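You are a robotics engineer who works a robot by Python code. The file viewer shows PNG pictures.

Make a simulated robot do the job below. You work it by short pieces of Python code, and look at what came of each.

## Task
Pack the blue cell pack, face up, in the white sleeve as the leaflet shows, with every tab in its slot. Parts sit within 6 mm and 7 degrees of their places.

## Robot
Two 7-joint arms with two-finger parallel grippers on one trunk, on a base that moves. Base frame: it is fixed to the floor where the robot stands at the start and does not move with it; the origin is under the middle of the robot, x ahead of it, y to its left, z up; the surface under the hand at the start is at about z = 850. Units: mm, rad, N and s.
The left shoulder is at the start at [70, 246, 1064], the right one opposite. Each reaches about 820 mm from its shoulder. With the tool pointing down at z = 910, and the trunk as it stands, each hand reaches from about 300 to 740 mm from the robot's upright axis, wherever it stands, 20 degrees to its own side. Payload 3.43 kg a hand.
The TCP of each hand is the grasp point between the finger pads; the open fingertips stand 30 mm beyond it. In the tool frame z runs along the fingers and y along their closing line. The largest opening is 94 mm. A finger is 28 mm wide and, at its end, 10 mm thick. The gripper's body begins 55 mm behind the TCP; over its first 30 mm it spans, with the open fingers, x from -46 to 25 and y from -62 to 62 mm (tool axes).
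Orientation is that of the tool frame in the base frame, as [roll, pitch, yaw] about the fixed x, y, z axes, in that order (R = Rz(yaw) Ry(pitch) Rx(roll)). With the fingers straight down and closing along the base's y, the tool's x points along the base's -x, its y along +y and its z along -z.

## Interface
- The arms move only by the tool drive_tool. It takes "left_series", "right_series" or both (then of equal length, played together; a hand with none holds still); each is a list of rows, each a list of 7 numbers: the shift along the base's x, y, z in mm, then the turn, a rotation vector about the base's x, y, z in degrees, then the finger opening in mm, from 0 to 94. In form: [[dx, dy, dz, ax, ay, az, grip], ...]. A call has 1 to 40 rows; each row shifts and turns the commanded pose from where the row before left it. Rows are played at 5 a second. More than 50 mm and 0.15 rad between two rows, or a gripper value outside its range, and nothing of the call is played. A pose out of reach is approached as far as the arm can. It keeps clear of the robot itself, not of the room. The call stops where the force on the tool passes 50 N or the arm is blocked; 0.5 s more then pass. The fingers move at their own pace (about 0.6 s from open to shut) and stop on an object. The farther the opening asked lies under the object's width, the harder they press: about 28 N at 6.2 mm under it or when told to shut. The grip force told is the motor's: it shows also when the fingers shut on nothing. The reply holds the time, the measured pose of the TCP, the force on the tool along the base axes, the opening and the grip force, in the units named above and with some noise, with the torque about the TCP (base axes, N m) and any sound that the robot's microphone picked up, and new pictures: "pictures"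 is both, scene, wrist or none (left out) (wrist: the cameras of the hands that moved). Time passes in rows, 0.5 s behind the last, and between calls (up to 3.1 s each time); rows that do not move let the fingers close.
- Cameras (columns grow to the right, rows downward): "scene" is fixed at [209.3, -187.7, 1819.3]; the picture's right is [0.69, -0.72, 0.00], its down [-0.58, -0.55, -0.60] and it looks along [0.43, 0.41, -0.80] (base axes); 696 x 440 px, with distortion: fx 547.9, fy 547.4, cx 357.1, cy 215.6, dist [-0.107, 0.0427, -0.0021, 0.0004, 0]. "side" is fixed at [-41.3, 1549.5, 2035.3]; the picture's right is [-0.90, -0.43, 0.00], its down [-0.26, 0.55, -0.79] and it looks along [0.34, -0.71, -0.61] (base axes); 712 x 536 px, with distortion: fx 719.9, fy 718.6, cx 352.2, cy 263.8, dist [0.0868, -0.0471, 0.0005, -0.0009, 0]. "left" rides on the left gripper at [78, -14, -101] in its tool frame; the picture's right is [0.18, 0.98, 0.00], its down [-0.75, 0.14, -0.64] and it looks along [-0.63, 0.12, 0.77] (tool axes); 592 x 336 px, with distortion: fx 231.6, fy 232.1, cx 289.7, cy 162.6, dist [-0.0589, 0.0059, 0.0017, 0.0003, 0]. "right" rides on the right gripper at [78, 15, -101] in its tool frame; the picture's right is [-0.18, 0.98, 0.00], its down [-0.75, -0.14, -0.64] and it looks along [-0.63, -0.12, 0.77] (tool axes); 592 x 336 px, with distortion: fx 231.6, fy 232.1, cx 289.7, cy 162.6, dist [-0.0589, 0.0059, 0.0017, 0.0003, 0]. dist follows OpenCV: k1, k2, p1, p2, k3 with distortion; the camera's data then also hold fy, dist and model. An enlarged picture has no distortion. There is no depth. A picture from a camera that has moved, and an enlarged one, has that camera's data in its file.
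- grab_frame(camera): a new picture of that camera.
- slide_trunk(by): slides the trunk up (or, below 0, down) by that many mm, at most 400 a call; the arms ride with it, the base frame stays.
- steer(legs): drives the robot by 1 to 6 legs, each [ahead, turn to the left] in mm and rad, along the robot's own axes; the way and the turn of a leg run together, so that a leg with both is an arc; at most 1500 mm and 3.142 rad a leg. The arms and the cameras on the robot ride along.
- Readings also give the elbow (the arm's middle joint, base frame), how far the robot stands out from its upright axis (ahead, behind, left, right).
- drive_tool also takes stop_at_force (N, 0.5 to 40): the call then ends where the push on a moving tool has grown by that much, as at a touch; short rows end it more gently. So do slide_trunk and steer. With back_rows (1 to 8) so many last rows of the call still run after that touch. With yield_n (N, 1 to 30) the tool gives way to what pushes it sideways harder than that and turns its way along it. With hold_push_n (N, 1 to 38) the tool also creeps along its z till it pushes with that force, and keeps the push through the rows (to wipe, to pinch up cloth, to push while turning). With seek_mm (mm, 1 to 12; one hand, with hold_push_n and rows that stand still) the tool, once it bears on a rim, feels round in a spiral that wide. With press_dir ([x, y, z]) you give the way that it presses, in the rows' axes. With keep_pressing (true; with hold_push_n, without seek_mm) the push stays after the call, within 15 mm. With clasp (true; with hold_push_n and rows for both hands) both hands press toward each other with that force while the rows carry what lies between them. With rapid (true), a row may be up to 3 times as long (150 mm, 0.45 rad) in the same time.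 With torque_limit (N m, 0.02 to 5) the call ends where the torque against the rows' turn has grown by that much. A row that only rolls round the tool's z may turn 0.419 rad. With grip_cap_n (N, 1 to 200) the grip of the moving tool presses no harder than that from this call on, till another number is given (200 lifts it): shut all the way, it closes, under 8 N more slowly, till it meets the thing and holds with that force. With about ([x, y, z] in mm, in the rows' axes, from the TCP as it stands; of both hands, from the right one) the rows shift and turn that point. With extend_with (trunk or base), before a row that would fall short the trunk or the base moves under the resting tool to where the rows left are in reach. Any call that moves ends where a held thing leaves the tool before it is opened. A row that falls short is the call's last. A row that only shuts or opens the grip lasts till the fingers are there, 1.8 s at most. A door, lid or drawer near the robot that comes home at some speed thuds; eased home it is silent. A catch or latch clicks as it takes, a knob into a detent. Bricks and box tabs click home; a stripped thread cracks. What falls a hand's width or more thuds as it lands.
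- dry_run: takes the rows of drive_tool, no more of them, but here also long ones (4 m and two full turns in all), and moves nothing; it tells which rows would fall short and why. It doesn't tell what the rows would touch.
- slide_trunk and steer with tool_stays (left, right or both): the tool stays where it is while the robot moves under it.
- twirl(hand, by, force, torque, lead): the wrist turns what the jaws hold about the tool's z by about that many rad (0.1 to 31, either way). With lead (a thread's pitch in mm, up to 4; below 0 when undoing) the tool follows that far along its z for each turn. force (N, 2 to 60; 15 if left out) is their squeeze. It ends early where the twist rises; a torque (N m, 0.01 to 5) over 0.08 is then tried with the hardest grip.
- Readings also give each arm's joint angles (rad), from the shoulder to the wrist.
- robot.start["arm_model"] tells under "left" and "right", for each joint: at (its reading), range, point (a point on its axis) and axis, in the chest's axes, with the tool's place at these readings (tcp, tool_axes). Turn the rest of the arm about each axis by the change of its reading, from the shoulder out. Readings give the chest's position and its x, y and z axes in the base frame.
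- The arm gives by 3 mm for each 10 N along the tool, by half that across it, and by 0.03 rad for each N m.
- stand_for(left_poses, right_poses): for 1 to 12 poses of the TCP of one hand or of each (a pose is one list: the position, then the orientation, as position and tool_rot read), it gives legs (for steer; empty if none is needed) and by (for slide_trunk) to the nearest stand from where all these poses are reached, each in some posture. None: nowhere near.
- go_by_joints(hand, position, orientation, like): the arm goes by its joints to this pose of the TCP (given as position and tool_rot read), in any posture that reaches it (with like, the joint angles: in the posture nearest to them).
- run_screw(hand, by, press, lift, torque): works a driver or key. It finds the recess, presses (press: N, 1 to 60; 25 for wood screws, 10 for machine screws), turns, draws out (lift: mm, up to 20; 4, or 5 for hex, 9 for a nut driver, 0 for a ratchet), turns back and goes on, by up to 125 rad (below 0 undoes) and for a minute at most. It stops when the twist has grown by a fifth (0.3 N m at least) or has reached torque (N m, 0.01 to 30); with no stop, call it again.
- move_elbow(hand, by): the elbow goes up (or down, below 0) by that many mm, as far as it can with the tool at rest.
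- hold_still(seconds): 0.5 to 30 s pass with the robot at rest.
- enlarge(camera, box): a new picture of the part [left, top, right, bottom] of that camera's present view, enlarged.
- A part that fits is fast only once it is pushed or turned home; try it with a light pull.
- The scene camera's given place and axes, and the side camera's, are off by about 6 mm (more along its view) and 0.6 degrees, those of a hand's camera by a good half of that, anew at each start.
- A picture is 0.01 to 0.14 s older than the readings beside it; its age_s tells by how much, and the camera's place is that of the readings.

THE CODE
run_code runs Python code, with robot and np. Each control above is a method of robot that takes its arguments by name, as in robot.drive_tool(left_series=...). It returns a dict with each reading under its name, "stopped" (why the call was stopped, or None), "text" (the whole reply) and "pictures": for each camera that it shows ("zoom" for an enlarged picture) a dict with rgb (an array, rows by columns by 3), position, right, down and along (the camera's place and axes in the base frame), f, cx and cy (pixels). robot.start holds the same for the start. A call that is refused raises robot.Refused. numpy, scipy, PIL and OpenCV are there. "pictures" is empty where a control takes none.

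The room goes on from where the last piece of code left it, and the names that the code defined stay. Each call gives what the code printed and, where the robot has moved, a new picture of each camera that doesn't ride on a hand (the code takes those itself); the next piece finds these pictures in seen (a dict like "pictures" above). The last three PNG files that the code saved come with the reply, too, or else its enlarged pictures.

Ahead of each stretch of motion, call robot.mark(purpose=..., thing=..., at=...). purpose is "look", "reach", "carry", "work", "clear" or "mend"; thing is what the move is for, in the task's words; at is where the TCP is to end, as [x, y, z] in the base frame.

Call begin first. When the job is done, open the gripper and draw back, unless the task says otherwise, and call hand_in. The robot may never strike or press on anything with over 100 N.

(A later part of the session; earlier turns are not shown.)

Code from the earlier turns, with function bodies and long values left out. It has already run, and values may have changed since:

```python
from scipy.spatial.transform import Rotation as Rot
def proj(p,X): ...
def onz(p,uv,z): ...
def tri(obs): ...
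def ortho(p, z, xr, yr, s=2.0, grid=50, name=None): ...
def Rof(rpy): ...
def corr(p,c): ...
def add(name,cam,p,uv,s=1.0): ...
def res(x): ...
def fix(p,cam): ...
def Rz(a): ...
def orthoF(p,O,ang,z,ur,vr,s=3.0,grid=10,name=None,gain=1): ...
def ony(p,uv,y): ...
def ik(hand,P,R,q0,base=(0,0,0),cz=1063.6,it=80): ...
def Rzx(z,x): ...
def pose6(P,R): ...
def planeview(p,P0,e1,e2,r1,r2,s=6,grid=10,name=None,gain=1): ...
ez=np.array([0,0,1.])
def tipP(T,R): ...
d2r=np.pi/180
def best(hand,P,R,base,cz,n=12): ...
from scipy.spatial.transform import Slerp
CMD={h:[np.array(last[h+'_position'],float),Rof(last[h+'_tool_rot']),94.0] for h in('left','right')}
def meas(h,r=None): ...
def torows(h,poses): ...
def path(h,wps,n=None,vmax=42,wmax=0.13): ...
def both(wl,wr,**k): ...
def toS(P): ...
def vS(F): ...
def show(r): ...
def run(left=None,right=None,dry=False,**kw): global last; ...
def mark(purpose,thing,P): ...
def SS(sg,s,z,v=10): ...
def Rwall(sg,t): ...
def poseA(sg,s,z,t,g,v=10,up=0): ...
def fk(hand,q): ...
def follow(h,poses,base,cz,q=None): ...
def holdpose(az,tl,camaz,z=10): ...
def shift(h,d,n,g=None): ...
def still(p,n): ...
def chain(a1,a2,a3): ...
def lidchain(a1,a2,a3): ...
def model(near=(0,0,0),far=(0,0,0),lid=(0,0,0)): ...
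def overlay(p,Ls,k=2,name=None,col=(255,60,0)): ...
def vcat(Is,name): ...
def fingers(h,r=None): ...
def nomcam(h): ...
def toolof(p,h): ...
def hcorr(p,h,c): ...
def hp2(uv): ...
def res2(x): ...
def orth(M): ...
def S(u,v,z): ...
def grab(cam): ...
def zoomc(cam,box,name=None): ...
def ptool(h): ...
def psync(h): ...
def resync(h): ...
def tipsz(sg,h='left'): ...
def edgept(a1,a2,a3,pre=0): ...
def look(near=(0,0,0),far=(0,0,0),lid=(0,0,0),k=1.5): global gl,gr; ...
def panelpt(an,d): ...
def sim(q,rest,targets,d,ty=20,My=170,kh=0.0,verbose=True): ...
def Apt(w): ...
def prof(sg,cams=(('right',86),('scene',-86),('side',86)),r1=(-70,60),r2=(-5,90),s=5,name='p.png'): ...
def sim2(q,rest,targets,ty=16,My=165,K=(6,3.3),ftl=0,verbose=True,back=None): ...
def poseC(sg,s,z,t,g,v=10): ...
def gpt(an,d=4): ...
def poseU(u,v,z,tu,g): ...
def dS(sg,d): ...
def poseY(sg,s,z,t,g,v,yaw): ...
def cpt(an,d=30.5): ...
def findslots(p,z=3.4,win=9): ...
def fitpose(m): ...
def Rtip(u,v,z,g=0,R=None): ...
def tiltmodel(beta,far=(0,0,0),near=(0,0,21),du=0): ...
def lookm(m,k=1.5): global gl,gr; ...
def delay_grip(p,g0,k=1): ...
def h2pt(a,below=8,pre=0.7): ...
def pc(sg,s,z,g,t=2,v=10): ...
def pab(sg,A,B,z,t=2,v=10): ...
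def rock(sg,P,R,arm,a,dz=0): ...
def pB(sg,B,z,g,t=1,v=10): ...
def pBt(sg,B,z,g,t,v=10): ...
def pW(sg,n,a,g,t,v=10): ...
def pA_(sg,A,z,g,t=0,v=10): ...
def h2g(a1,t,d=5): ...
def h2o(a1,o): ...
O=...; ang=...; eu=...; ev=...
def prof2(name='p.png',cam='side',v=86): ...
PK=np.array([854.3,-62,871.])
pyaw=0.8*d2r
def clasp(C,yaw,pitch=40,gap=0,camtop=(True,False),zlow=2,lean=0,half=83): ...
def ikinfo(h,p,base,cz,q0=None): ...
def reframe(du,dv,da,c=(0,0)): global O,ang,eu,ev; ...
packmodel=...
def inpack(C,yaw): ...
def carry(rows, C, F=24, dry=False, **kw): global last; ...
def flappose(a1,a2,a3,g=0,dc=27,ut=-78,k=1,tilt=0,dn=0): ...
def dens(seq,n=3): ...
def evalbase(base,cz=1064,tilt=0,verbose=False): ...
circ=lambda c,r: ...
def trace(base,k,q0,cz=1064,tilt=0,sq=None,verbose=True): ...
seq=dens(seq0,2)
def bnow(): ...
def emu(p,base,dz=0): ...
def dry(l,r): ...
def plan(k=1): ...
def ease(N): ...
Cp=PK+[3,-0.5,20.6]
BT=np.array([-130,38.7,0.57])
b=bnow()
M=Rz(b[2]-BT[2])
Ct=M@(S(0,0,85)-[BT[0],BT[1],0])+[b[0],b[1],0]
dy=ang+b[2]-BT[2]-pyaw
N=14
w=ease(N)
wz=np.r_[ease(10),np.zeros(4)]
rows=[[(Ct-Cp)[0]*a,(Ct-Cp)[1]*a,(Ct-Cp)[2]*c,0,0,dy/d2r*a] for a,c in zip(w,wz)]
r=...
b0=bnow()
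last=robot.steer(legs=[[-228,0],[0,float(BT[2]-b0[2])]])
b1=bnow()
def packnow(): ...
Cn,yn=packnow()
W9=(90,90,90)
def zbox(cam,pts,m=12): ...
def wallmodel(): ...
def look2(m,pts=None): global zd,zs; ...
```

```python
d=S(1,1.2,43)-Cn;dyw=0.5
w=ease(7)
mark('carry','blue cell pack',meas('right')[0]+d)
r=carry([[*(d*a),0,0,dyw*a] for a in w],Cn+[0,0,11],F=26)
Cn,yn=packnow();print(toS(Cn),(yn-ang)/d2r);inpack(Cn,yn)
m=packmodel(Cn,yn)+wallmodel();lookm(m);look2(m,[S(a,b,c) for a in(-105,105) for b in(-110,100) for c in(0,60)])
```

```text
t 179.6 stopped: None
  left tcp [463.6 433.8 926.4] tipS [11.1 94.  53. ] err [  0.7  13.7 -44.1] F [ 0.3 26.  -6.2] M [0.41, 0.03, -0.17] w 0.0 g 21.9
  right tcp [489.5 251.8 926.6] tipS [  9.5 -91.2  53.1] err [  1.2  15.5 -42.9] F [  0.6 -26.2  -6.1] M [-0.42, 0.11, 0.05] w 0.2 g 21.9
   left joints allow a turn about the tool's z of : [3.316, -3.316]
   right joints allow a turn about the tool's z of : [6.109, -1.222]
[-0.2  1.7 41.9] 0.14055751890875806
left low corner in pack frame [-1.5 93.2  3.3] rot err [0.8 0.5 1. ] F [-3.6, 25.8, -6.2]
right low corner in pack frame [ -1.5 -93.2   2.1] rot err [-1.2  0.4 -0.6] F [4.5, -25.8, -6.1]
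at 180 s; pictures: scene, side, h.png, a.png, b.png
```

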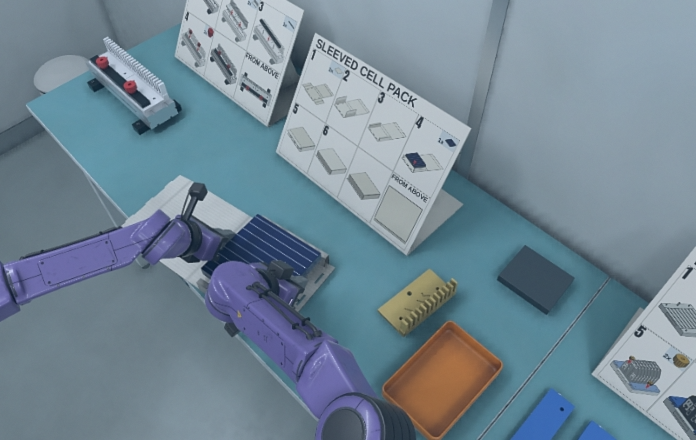

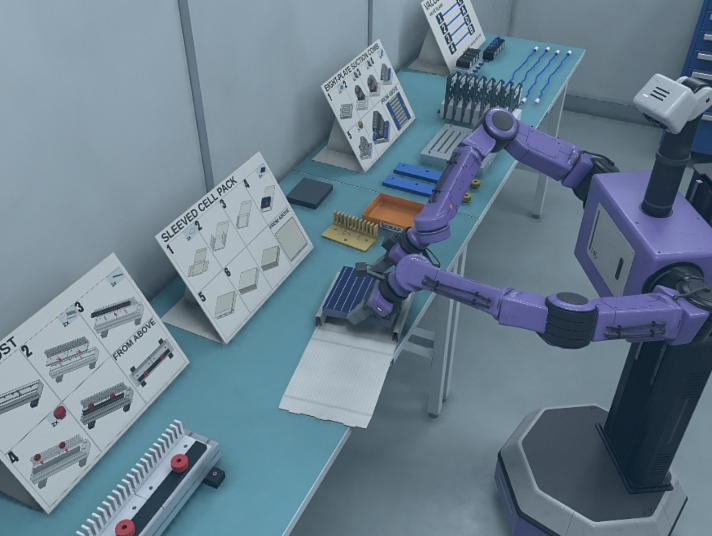

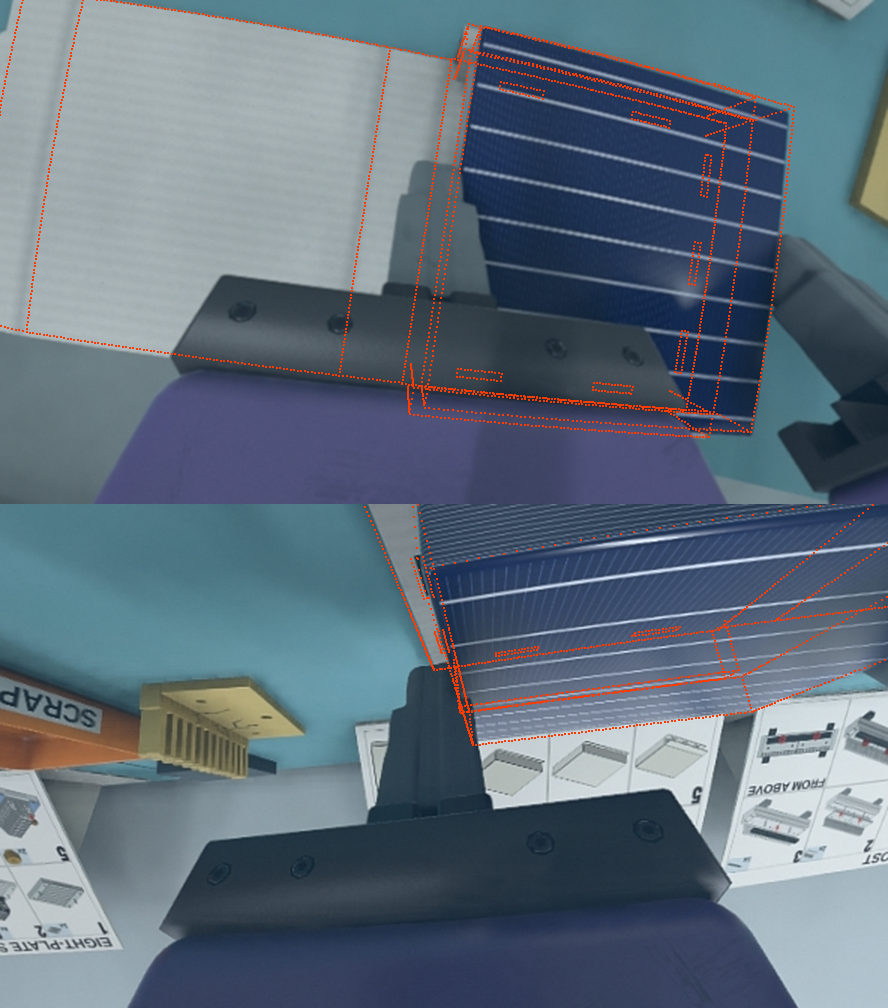

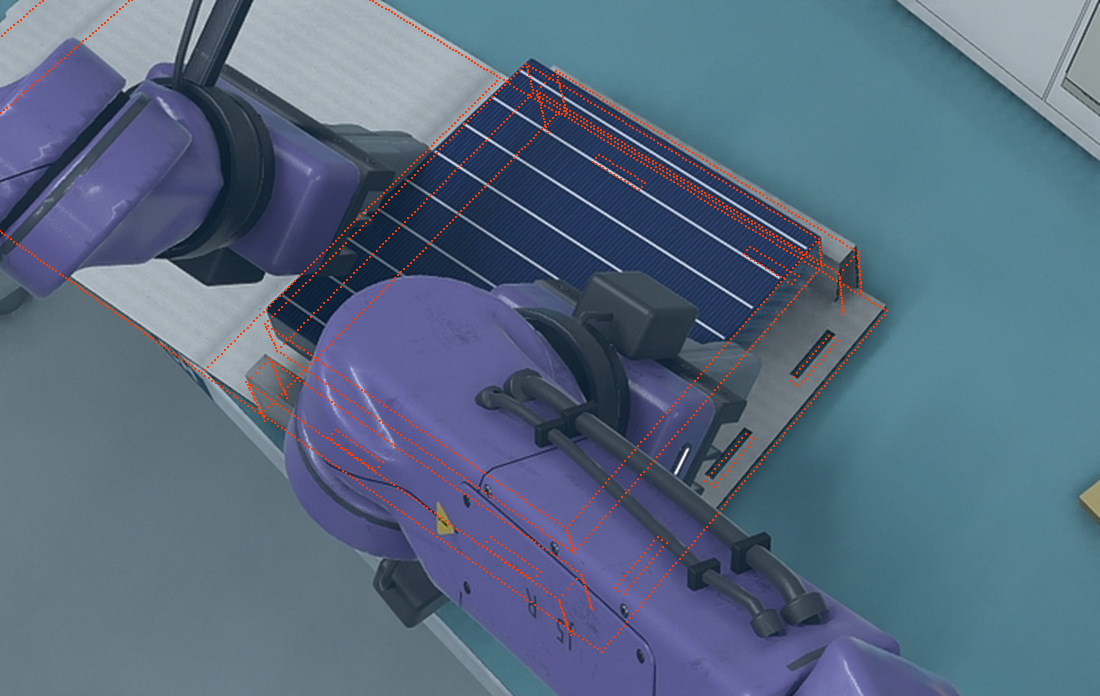

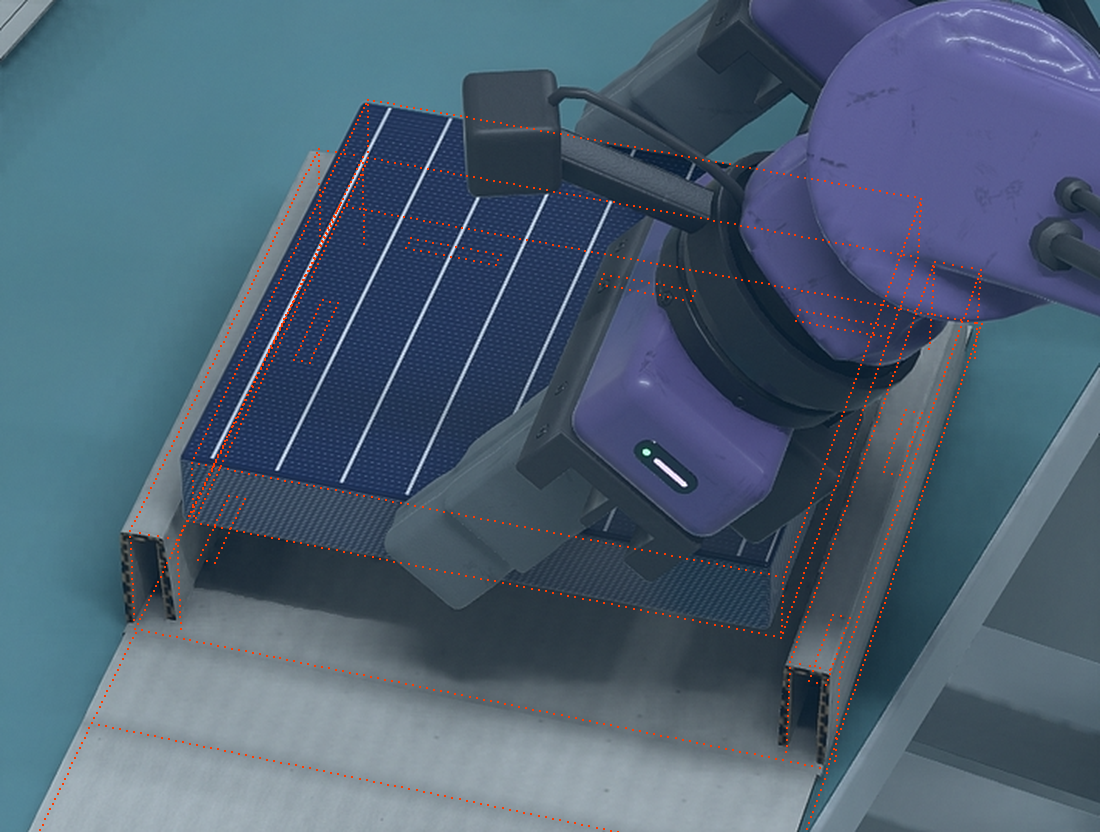

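```python
def T2(a,b):
    ka=1100/zs['rgb'].shape[1];kb=1100/zd['rgb'].shape[1]
    X,e=tri([(zs,(np.array(a)+.5)/ka-.5),(zd,(np.array(b)+.5)/kb-.5)]);return toS(X),e
def Z1(p,a,z): return toS(onz(p,(np.array(a)+.5)/(1100/p['rgb'].shape[1])-.5,850.3+z))
print('pack far-back',T2((531,58),(181,453)));print('pack near-back',T2((267,308),(772,568)));print('pack far-front',T2((820,237),(363,104)))
print('far wall outer back',T2((555,66),(122,532)),'outer front',T2((856,245),(311,150)))
print('near wall inner back',T2((264,354),(783,667)),'outer',T2((246,376),(829,672)))
print('far inner top',Z1(zd,(162,537),36.5),'far inner foot',Z1(zd,(177,620),3.4),'near inner foot',Z1(zd,(779,745),3.4))
print('far inner front',Z1(zs,(836,263),36.5))
```

```text
pack far-back (array([85.7, 84. , 65.8]), [0.3, 0.3])
pack near-back (array([-79.6,  86.3,  68.6]), [0.9, 0.9])
pack far-front (array([ 84.5, -80.5,  62.6]), [0.2, 0.2])
far wall outer back (array([102.1,  89.5,  37.5]), [0.1, 0.1]) outer front (array([102.2, -85.1,  37.8]), [0.1, 0.1])
near wall inner back (array([-86. ,  90.8,  37.4]), [0.5, 0.5]) outer (array([-98.3,  89.3,  37.5]), [0.4, 0.4])
far inner top [91.3 87.3 36.5] far inner foot [88.9 84.5  3.4] near inner foot [-84.3  85.8   3.4]
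far inner front [ 90.5 -83.   36.5]
at 180 s; pictures: none, as the robot has not moved
```

```python
dzs=[2,4,6,6,6,5,4,3,2.5,2,1.5,1,0,0,0]
rv=ez*0.4-ev*0.7-eu*0.8
rows=[[*(-ez*z+(-0.2*ev if i<3 else 0)),*(rv/3 if i<3 else rv*0)] for i,z in enumerate(dzs)]
mark('carry','blue cell pack',meas('right')[0]-ez*sum(dzs))
try: r=carry(rows,Cn+[0,0,11],F=24,stop_at_force=10)
except robot.Refused as e:
    print(e)
Cn,yn=packnow();print(toS(Cn),(yn-ang)/d2r);inpack(Cn,yn)
m=[];lookm(m);look2(m,[S(a,b,c) for a in(-105,105) for b in(-110,100) for c in(0,40)])
```

```text
t 182.9 stopped: None
  left tcp [461.6 432.1 888.5] tipS [ 9.4 92.4 15.6] err [ -0.1  -2.3 -39.1] F [ 0.8 24.6  0.5] M [0.38, -0.14, -0.08] w 0.0 g 21.7
  right tcp [489.  252.  889.3] tipS [  9.6 -90.9  16.3] err [ -0.3   0.7 -37. ] F [  0.6 -25.    0.8] M [-0.29, -0.07, 0.05] w 0.2 g 21.9
   left_mean force : [-2.68, 24.21, 0.85]
   right_mean force : [4.84, -23.97, 0.6]
   left joints allow a turn about the tool's z of : [3.491, -3.142]
   right joints allow a turn about the tool's z of : [5.934, -1.396]
[0.7 1.9 4.1] 0.908462172432599
left low corner in pack frame [-1.5 92.9  1.4] rot err [ 1.1 -0.2  0.7] F [-2.9, 24.4, 0.5]
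right low corner in pack frame [ -1.5 -92.9   4. ] rot err [-0.8 -0.2 -0.5] F [4.3, -24.6, 0.8]
at 183 s; pictures: scene, side, h.png, a.png, b.png
```

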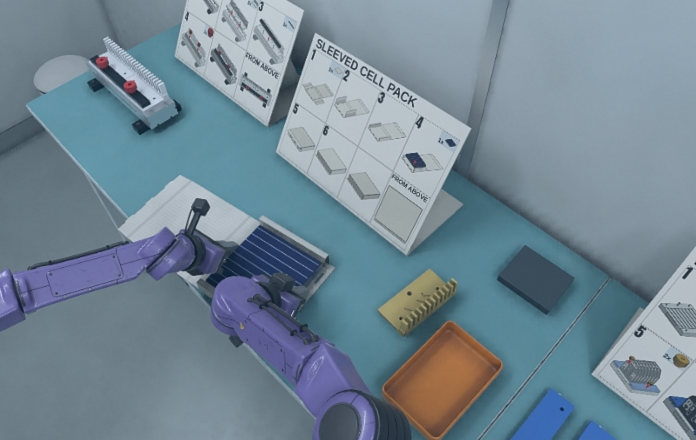

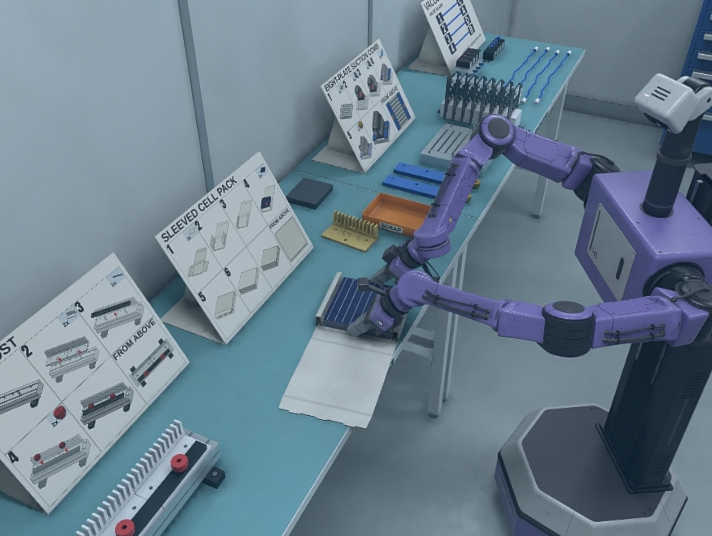

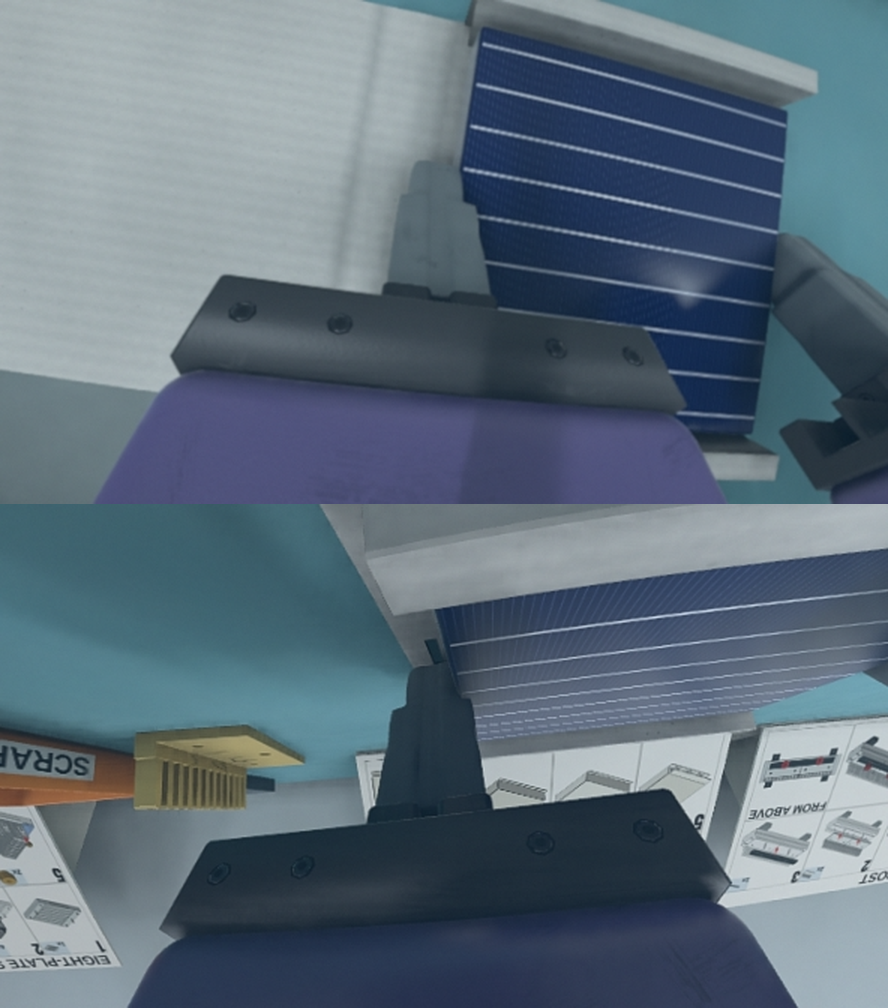

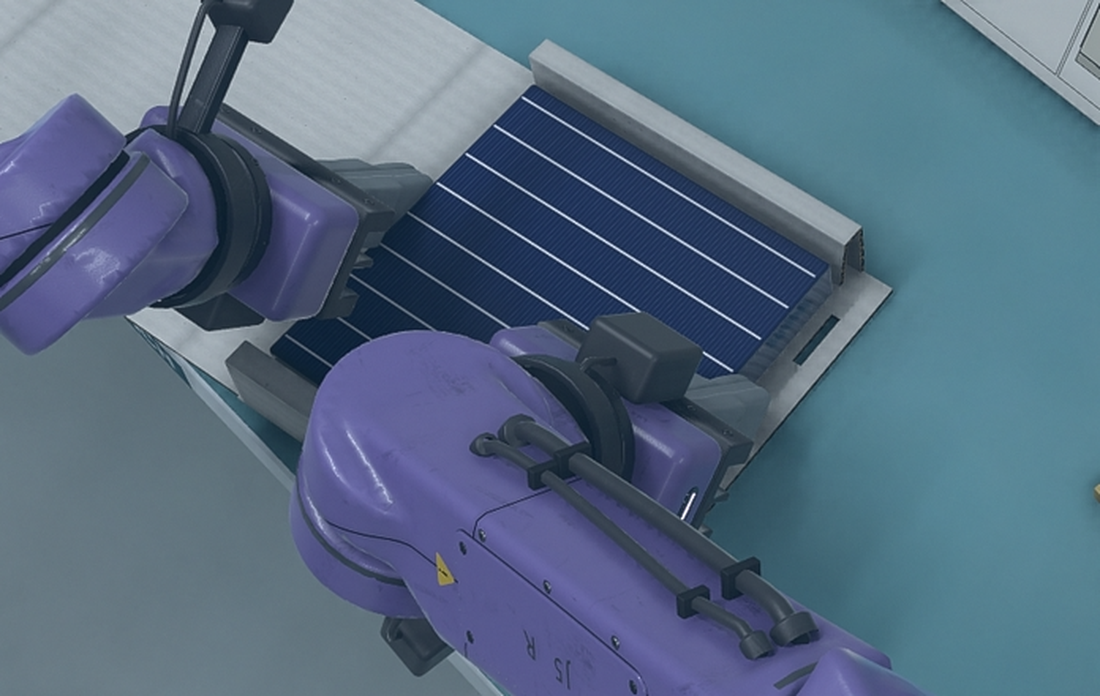

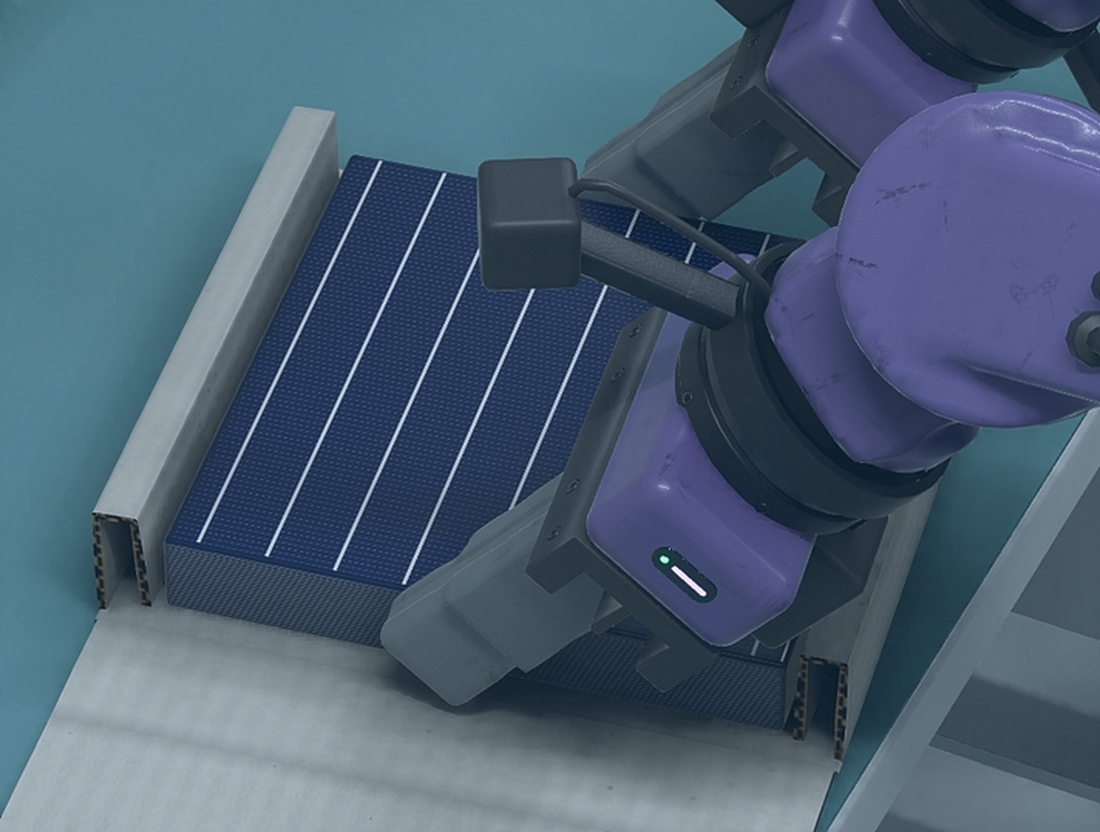

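```python
print('pack far-back',T2((533,84),(165,542)));print('pack near-back',T2((271,348),(784,668)));print('pack far-front',T2((831,267),(351,156)))
print('far wall outer back',T2((547,39),(93,513)),'outer front',T2((862,226),(294,107)))
print('near wall inner back',T2((245,341),(802,656)),'outer',T2((226,363),(847,663)))
pts=[S(a,b,0) for a in(-140,110) for b in(270,365)]
zs=zoomc('scene',zbox('scene',pts,4));zd=zoomc('side',zbox('side',pts,4))
vcat([planeview(p,S(0,0,3.4),eu,ev,(-130,110),(275,365),s=5) for p in(zs,zd)],'a.png')
```

```text
pack far-back (array([84.5, 84.8, 27.4]), [0.1, 0.1])
pack near-back (array([-80.4,  85.2,  27.1]), [0.4, 0.4])
pack far-front (array([ 84.7, -81.6,  25.9]), [0.3, 0.3])
far wall outer back (array([102.1,  89.9,  37.6]), [0.1, 0.1]) outer front (array([102.7, -84.9,  37.2]), [0.2, 0.2])
near wall inner back (array([-86.6,  90.3,  37.2]), [0.2, 0.2]) outer (array([-98.2,  89.4,  37. ]), [0.4, 0.4])
at 183 s; pictures: a.png
```

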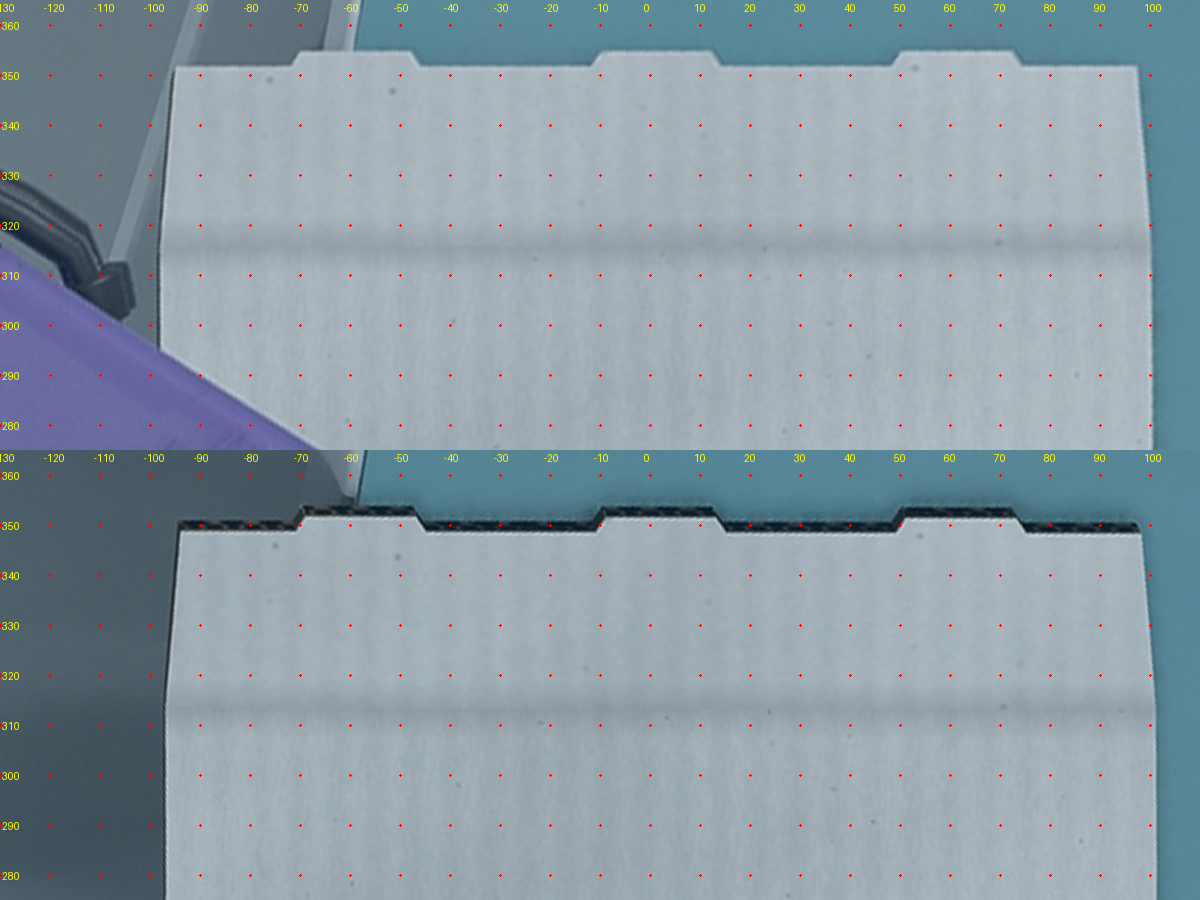

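```python
reframe(1.4,2.4,0)
print(O,ang/d2r,toS(S(0,0,0)))
def lidchain(a1,a2,a3):
    pts=[np.array([91,1.9])];a=0
    for L,da in((37.7,a1),(183,a2),(35.5,a3),(3,0)):
        a+=da*d2r;pts.append(pts[-1]+L*np.array([np.cos(a),np.sin(a)]))
    return np.array(pts)
for h in('left','right'): psync(h)
def Rpress(az=270,tu=12,tv=0):
    z=-ez+eu*np.tan(tu*d2r)+ev*np.tan(tv*d2r);return Rzx(z,eu*np.cos(az*d2r)+ev*np.sin(az*d2r))
PL,RL,_=CMD['left'];PR,RR,_=CMD['right']
st=flappose(0,0,0,g=26,dc=31,ut=-118)
sl=Slerp([0,1],Rot.from_matrix([RL,st[1]]))
wl=[(PL+ev*30+ez*30,RL,0),(S(-45,215,85),sl(0.4).as_matrix(),10),(S(-135,320,40),sl(0.88).as_matrix(),24),st]
for az in(270,255,240):
  for tu in(0,15):
    Rp=Rpress(az,tu);wait=(tipP(S(0,-175,95),Rp),Rp,0)
    L=wl+[flappose(*a,dc=31,ut=-75) for a in seq];Rr=[(PR-ev*30+ez*30,RR,0)]+[wait]*(len(L)-2)+[(tipP(S(0,-68,85),Rp),Rp,0)]
    L+=[flappose(90,88,90,dc=20,ut=-75,dn=-12)];Rr+=[(tipP(S(0,-72,40),Rp),Rp,0)]
    print(az,tu,dry(L,Rr),ikinfo('right',Rr[-1],bnow(),1064)[1])
```

```text
[486.5 345.1 853.7] 8.555985325876422 [0. 0. 0.]
270 0 right hand would fall short: row 2, 3, 4, 5, 6, 7, 8, 9, 10, 11, 12, 13, 14, 15, 16, 17, 18, 19, 20, 21, 22 (row 2: joint 7 at its end (1 is at the shoulder); short by 38.0 mm and 0.855 rad) [1.87, 0.19, 1.05, 0.84, 1.57, 1.74, -3.0] e392 m0.00 el[319.0, -11.0, 1136.0]
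270 15 right hand would fall short: row 2, 3, 4, 5, 6, 7, 8, 9, 10, 11, 12, 13, 14, 15, 16, 17, 18, 19, 20, 21, 22 (row 2: joint 7 at its end (1 is at the shoulder); short by 32.0 mm and 0.698 rad) [2.04, 0.25, 0.9, 1.2, 1.57, 1.39, -3.0] e277 m0.00 el[314.0, -37.0, 1178.0]
255 0 right hand would fall short: row 2, 3, 4, 5, 6, 7, 8, 9, 10, 11, 12, 13, 14, 15, 16, 17, 18, 19, 20, 21, 22 (row 2: joint 7 at its end (1 is at the shoulder); short by 35.0 mm and 0.663 rad) [1.87, 0.19, 1.05, 0.84, 1.57, 1.74, -3.0] e314 m0.00 el[319.0, -11.0, 1136.0]
255 15 right hand would fall short: row 2, 3, 4, 5, 6, 7, 8, 9, 10, 11, 12, 13, 14, 15, 16, 17, 18, 19, 20, 21, 22 (row 2: joint 7 at its end (1 is at the shoulder); short by 27.0 mm and 0.506 rad) [2.04, 0.25, 0.9, 1.2, 1.57, 1.39, -3.0] e202 m0.00 el[314.0, -37.0, 1178.0]
240 0 right hand would fall short: row 2, 3, 4, 5, 6, 7, 8, 9, 10, 11, 12, 13, 14, 15, 16, 17, 18, 19, 20, 21, 22 (row 2: joint 7 at its end (1 is at the shoulder); short by 29.0 mm and 0.489 rad) [1.87, 0.19, 1.05, 0.83, 1.57, 1.74, -3.0] e236 m0.00 el[318.0, -10.0, 1136.0]
240 15 right hand would fall short: row 2, 3, 4, 5, 6, 7, 8, 9, 10, 11, 12, 13, 14, 15, 16, 17, 18, 19, 20, 21, 22 (row 2: joint 7 at its end (1 is at the shoulder); short by 20.0 mm and 0.314 rad) [2.04, 0.25, 0.9, 1.2, 1.57, 1.4, -3.0] e125 m0.00 el[314.0, -37.0, 1178.0]
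at 183 s; pictures: scene, side
```

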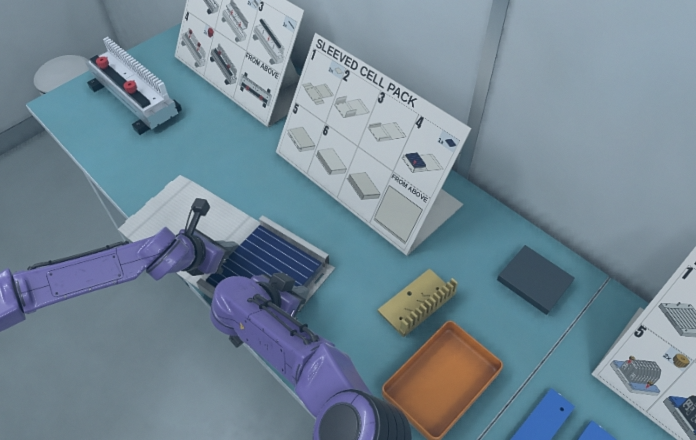

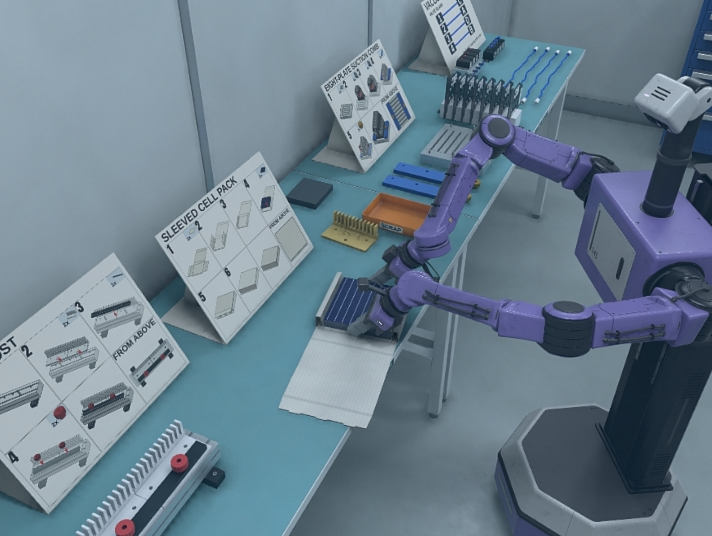

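```python
for az in(240,225,210):
  for tu,tv in((35,0),(35,15),(25,20),(15,25)):
    Rp=Rpress(az,tu,tv);wait=(tipP(S(0,-175,95),Rp),Rp,0)
    L=wl+[flappose(*a,dc=31,ut=-75) for a in seq];Rr=[(PR-ev*30+ez*30,RR,0)]+[wait]*(len(L)-2)+[(tipP(S(10,-68,90),Rp),Rp,0)]
    L+=[flappose(90,88,90,dc=20,ut=-75,dn=-12)];Rr+=[(tipP(S(10,-72,47),Rp),Rp,0)]
    print(az,tu,tv,dry(L,Rr)[-90:],ikinfo('right',Rr[-1],bnow(),1064)[1],toS(Rr[-1][0]+Rp@[78,15,-101]))
```

```text
240 35 0 21, 22 (row 21: joint 7 at its end (1 is at the shoulder); short by 95.0 mm and 0.017 rad) [2.24, 0.15, 0.66, 1.47, 1.43, 1.07, -2.99] e0 m0.01 el[284.0, -29.0, 1224.0] [-103.6 -136.1  127.4]
240 35 15 every row is in reach [2.27, 0.31, 0.66, 1.62, 1.37, 0.81, -2.84] e0 m0.16 el[298.0, -73.0, 1227.0] [ -96.2 -160.8  112.6]
240 25 20 , 21, 22 (row 2: joint 7 at its end (1 is at the shoulder); short by 9.0 mm and 0.122 rad) [2.16, 0.46, 0.81, 1.53, 1.57, 0.86, -3.0] e30 m0.00 el[322.0, -104.0, 1197.0] [ -82.7 -169.3  120.6]
240 15 25  21, 22 (row 2: joint 7 at its end (1 is at the shoulder); short by 17.0 mm and 0.227 rad) [1.93, 0.61, 1.12, 1.43, 1.57, 1.05, -3.0] e97 m0.00 el[345.0, -130.0, 1141.0] [ -68.3 -177.8  125.4]
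225 35 0 every row is in reach [2.17, 0.23, 0.78, 1.47, 1.27, 1.18, -2.77] e0 m0.23 el[301.0, -42.0, 1207.0] [-115.1 -122.8  119.3]
225 35 15 every row is in reach [2.15, 0.43, 0.83, 1.62, 1.18, 0.98, -2.62] e0 m0.39 el[320.0, -93.0, 1198.0] [-110.8 -144.9  106.6]
225 25 20 every row is in reach [2.08, 0.52, 0.93, 1.53, 1.43, 0.95, -2.81] e0 m0.19 el[332.0, -114.0, 1177.0] [ -98.7 -152.1  119.4]
225 15 25 0, 21, 22 (row 2: joint 7 at its end (1 is at the shoulder); short by 7.0 mm and 0.07 rad) [1.93, 0.61, 1.13, 1.43, 1.56, 1.06, -3.0] e9 m0.00 el[346.0, -130.0, 1140.0] [ -84.  -160.8  129.1]
210 35 0 every row is in reach [2.09, 0.3, 0.9, 1.47, 1.13, 1.29, -2.54] e0 m0.46 el[316.0, -53.0, 1188.0] [-124.4 -104.7  112.8]
210 35 15 every row is in reach [2.05, 0.5, 0.97, 1.62, 1.05, 1.1, -2.36] e0 m0.64 el[333.0, -105.0, 1173.0] [-122.6 -123.3  104.2]
210 25 20 every row is in reach [2.0, 0.57, 1.05, 1.53, 1.31, 1.04, -2.53] e0 m0.47 el[340.0, -121.0, 1158.0] [-110.  -131.   121.8]
210 15 25 every row is in reach [1.9, 0.62, 1.17, 1.43, 1.52, 1.08, -2.75] e0 m0.25 el[347.0, -131.0, 1134.0] [ -93.9 -141.6  135.4]
at 183 s; pictures: scene, side
```

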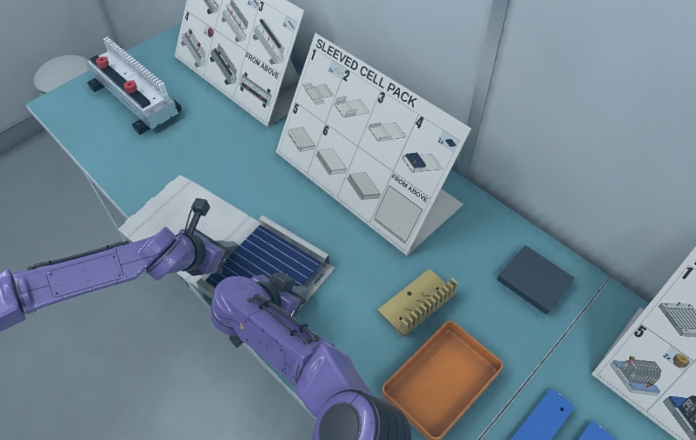

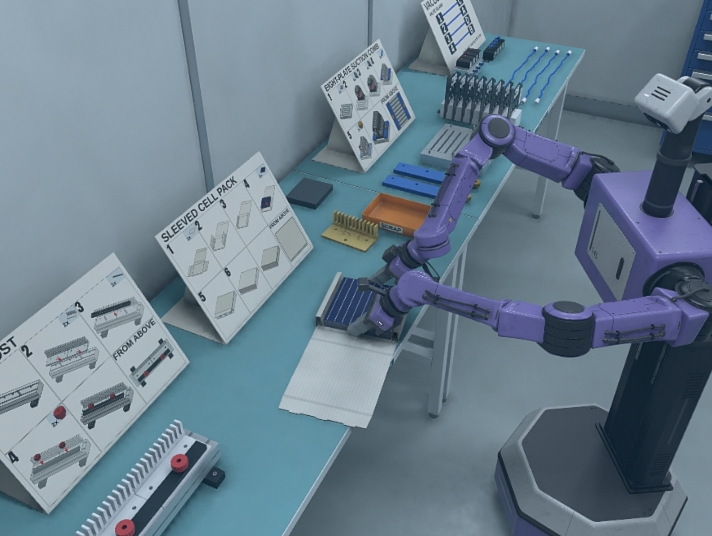

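```python
Rp=Rpress(225,30,15);wait=(tipP(S(10,-165,125),Rp),Rp,0)
mark('clear','blue cell pack',PL+ev*26+ez*22)
offs=[(2,0),(6,0),(11,0),(16,0.5),(21,4),(24,12),(26,22)]
run([(PL+ev*a+ez*b,RL,0) for a,b in offs],[(PR-ev*a+ez*b,RR,0) for a,b in offs])
for h in('left','right'): psync(h)
ok=all(np.linalg.norm(last[h+'_ft_force'])<4 for h in('left','right')) and not last['stopped']
if ok:
    wl=[(S(-45,215,85),sl(0.4).as_matrix(),10),(S(-135,320,40),sl(0.88).as_matrix(),24),st]
    pl,pr=both(wl,[wait]);print(len(pl),dry(pl,pr))
    mark('reach','white sleeve front flap',st[0])
    run(pl,pr)
    print(last['left_joint angles'],toS(ptool('left')[0]),toS(st[0]))
lookm(wallmodel());look2([],[S(a,b,c) for a in(-105,105) for b in(-110,100) for c in(0,40)])
```

```text
t 184.8 stopped: None
  left tcp [457.6 448.4 908. ] tipS [  6.4 106.1  35. ] err [ -0.4 -11.7  -1.6] F [ 0.7 -1.   0. ] M [-0.02, 0.0, -0.05] w 0.0 g 21.7
  right tcp [489.6 232.2 912.2] tipS [   5.8 -112.5   39.2] err [-3.9  6.4 -0. ] F [ 0.8 -0.3  0.3] M [-0.01, -0.02, 0.01] w 0.2 g 21.6
   left joints allow a turn about the tool's z of : [3.316, -3.316]
   right joints allow a turn about the tool's z of : [6.109, -1.396]
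16 every row is in reach
t 188.6 stopped: None
  left tcp [293.2 661.5 852.6] tipS [-114.1  341.4    2.1] err [ 3.9 -1.1  0.4] F [-0.8  0.3  0.6] M [0.02, 0.04, 0.02] w 26.1 g 0.0
  right tcp [ 508.8  175.1 1003. ] tipS [  11.3 -164.6  127.4] err [1.4 0.3 2.4] F [-0.1  0.6  0.4] M [-0.01, 0.01, 0.0] w 0.2 g 21.6
   left joints allow a turn about the tool's z of : [2.443, 0.0]
   right joints allow a turn about the tool's z of : [6.283, 0.0]
[0.469, 0.852, 2.555, 1.447, 2.882, 0.175, -0.456] [-144.8  341.6    5.7] [-148.   342.7    1.9]
at 189 s; pictures: scene, side, h.png, a.png, b.png
```

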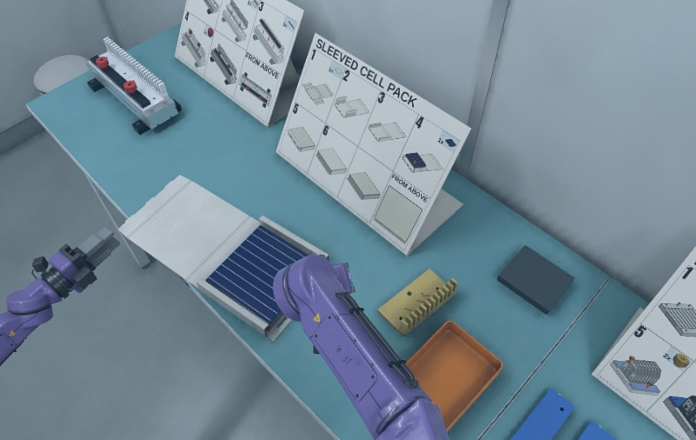

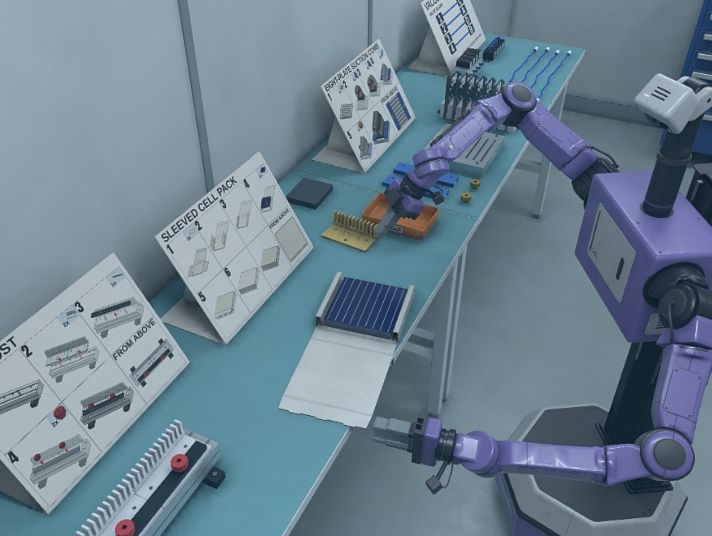

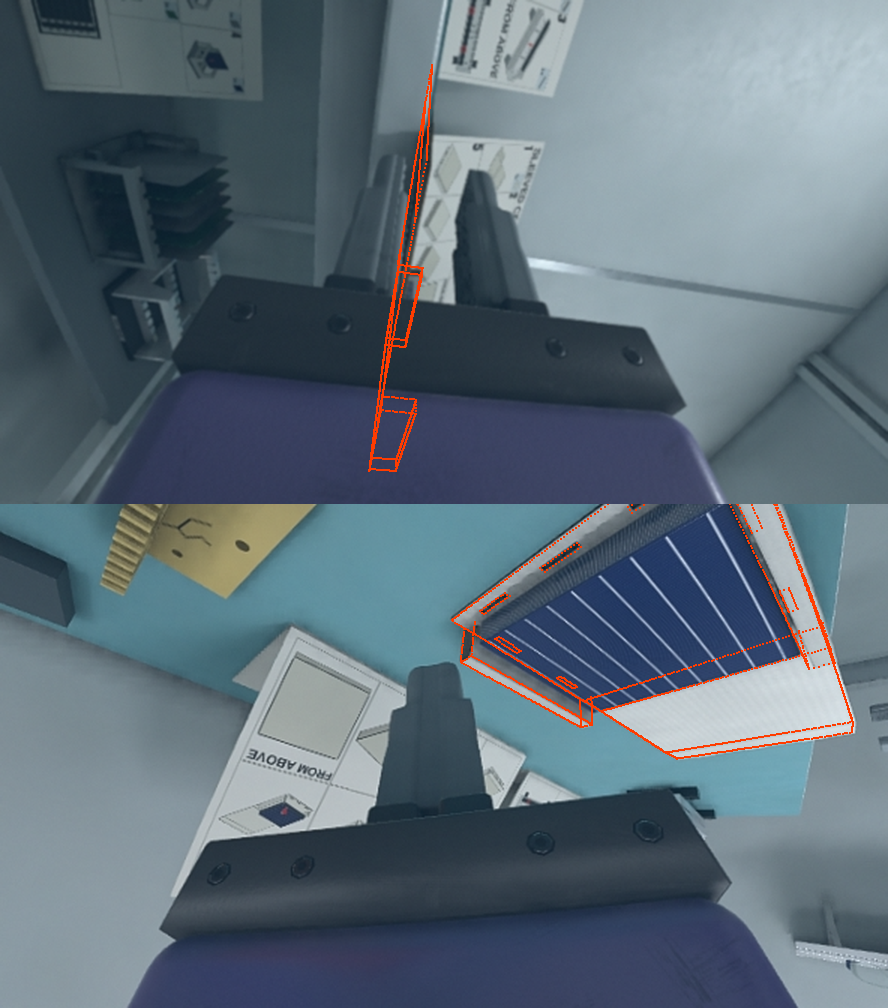

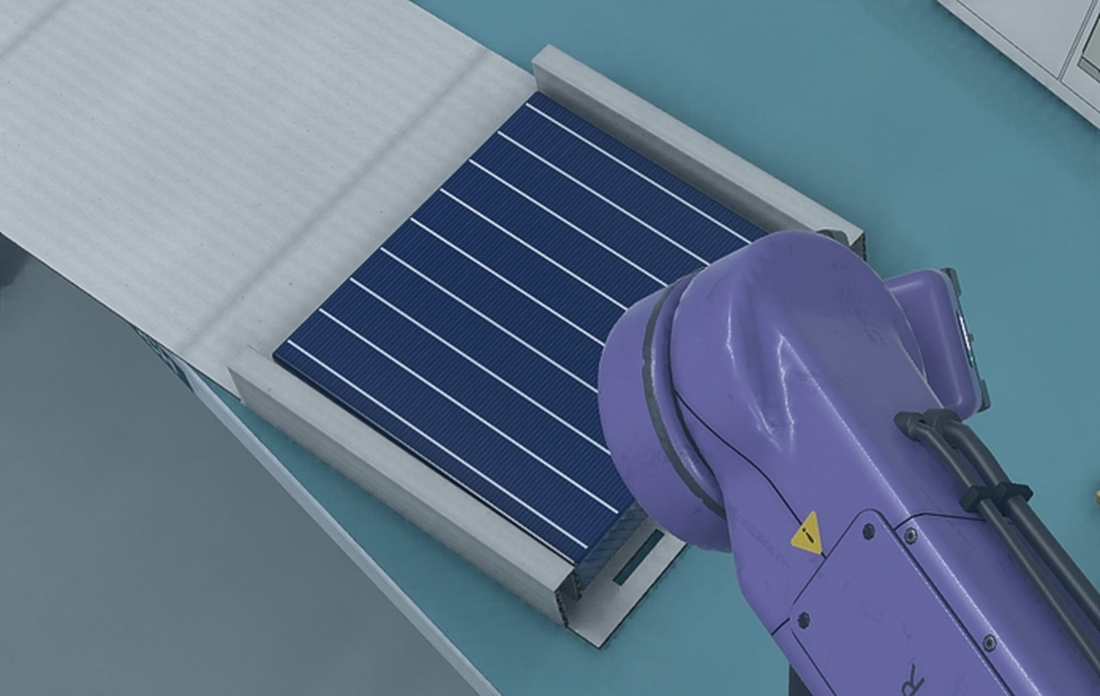

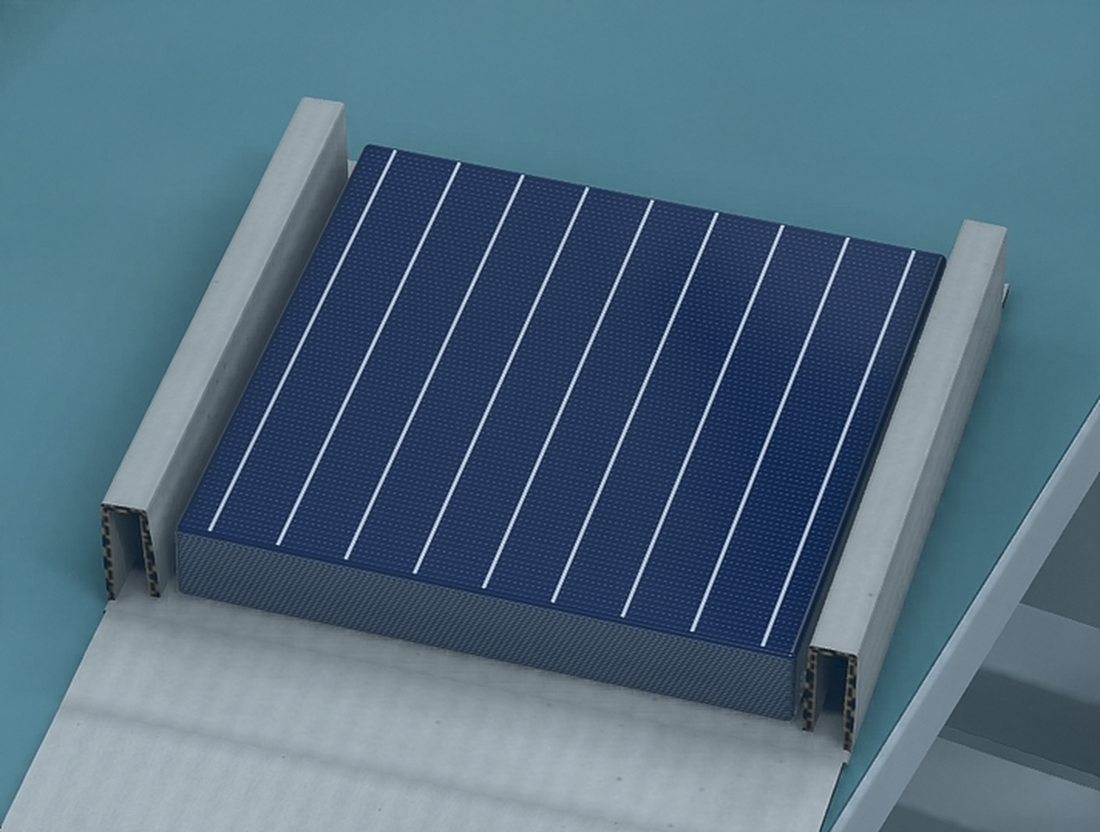

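```python
print('pack far-back',T2((537,90),(176,530)));print('pack near-back',T2((273,355),(794,657)));print('pack near-front',T2((577,563),(945,255)))
print('far wall outer back',T2((549,44),(102,504)))
print('near wall outer back',T2((228,367),(858,654)),'front',T2((555,590),(1007,227)))
z=zoomc('left',[240,20,360,160]);overlay(z,fingers('left')+[[S(-99,311,3.4),S(-96,347,3.4),S(96,347,3.4)]],1.5,'a.png')
print(z['rgb'].shape, toS(meas('left')[0]),toS(ptool('left')[0]),Rot.from_matrix(ptool('left')[1]@CMD['left'][1].T).as_rotvec()/d2r,last['chest position'])
psync('left')
seq1=[(0,0,0),(8,8,1),(20,20,5),(45,28,10),(70,30,20),(86,35,40),(87,50,70),(87,60,100),(87,66,136)]
pl=path('left',[flappose(*a,dc=31,ut=-75) for a in dens(seq1,3)]);print(len(pl))
print(dry(pl[::2]+[pl[-1],flappose(88,74,90,dc=31,ut=-75)],None))
```

```text
pack far-back (array([82.9, 81.3, 27.7]), [0.1, 0.1])
pack near-back (array([-82.4,  82.2,  27.2]), [0.0, 0.0])
pack near-front (array([-82.9, -82.9,  27.2]), [0.7, 0.7])
far wall outer back (array([100.6,  87.7,  37.8]), [0.1, 0.1])
near wall outer back (array([-99.9,  87.2,  37.5]), [0.1, 0.1]) front (array([-98.9, -87.5,  37.1]), [0.4, 0.4])
(335, 592, 3) [-144.1  341.6    2.3] [-144.8  341.6    5.7] [-0.1  0.4 -0.3] [-124.9, 36.1, 1064.5]
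42
left hand would fall short: row 7, 8, 9, 10, 11, 12, 13, 14, 15, 16, 17, 18, 19, 20, 21, 22, 23 (row 7: joint 5 at its end (1 is at the shoulder); short by 15.0 mm and 0.07 rad)
at 189 s; pictures: scene, side, a.png
```

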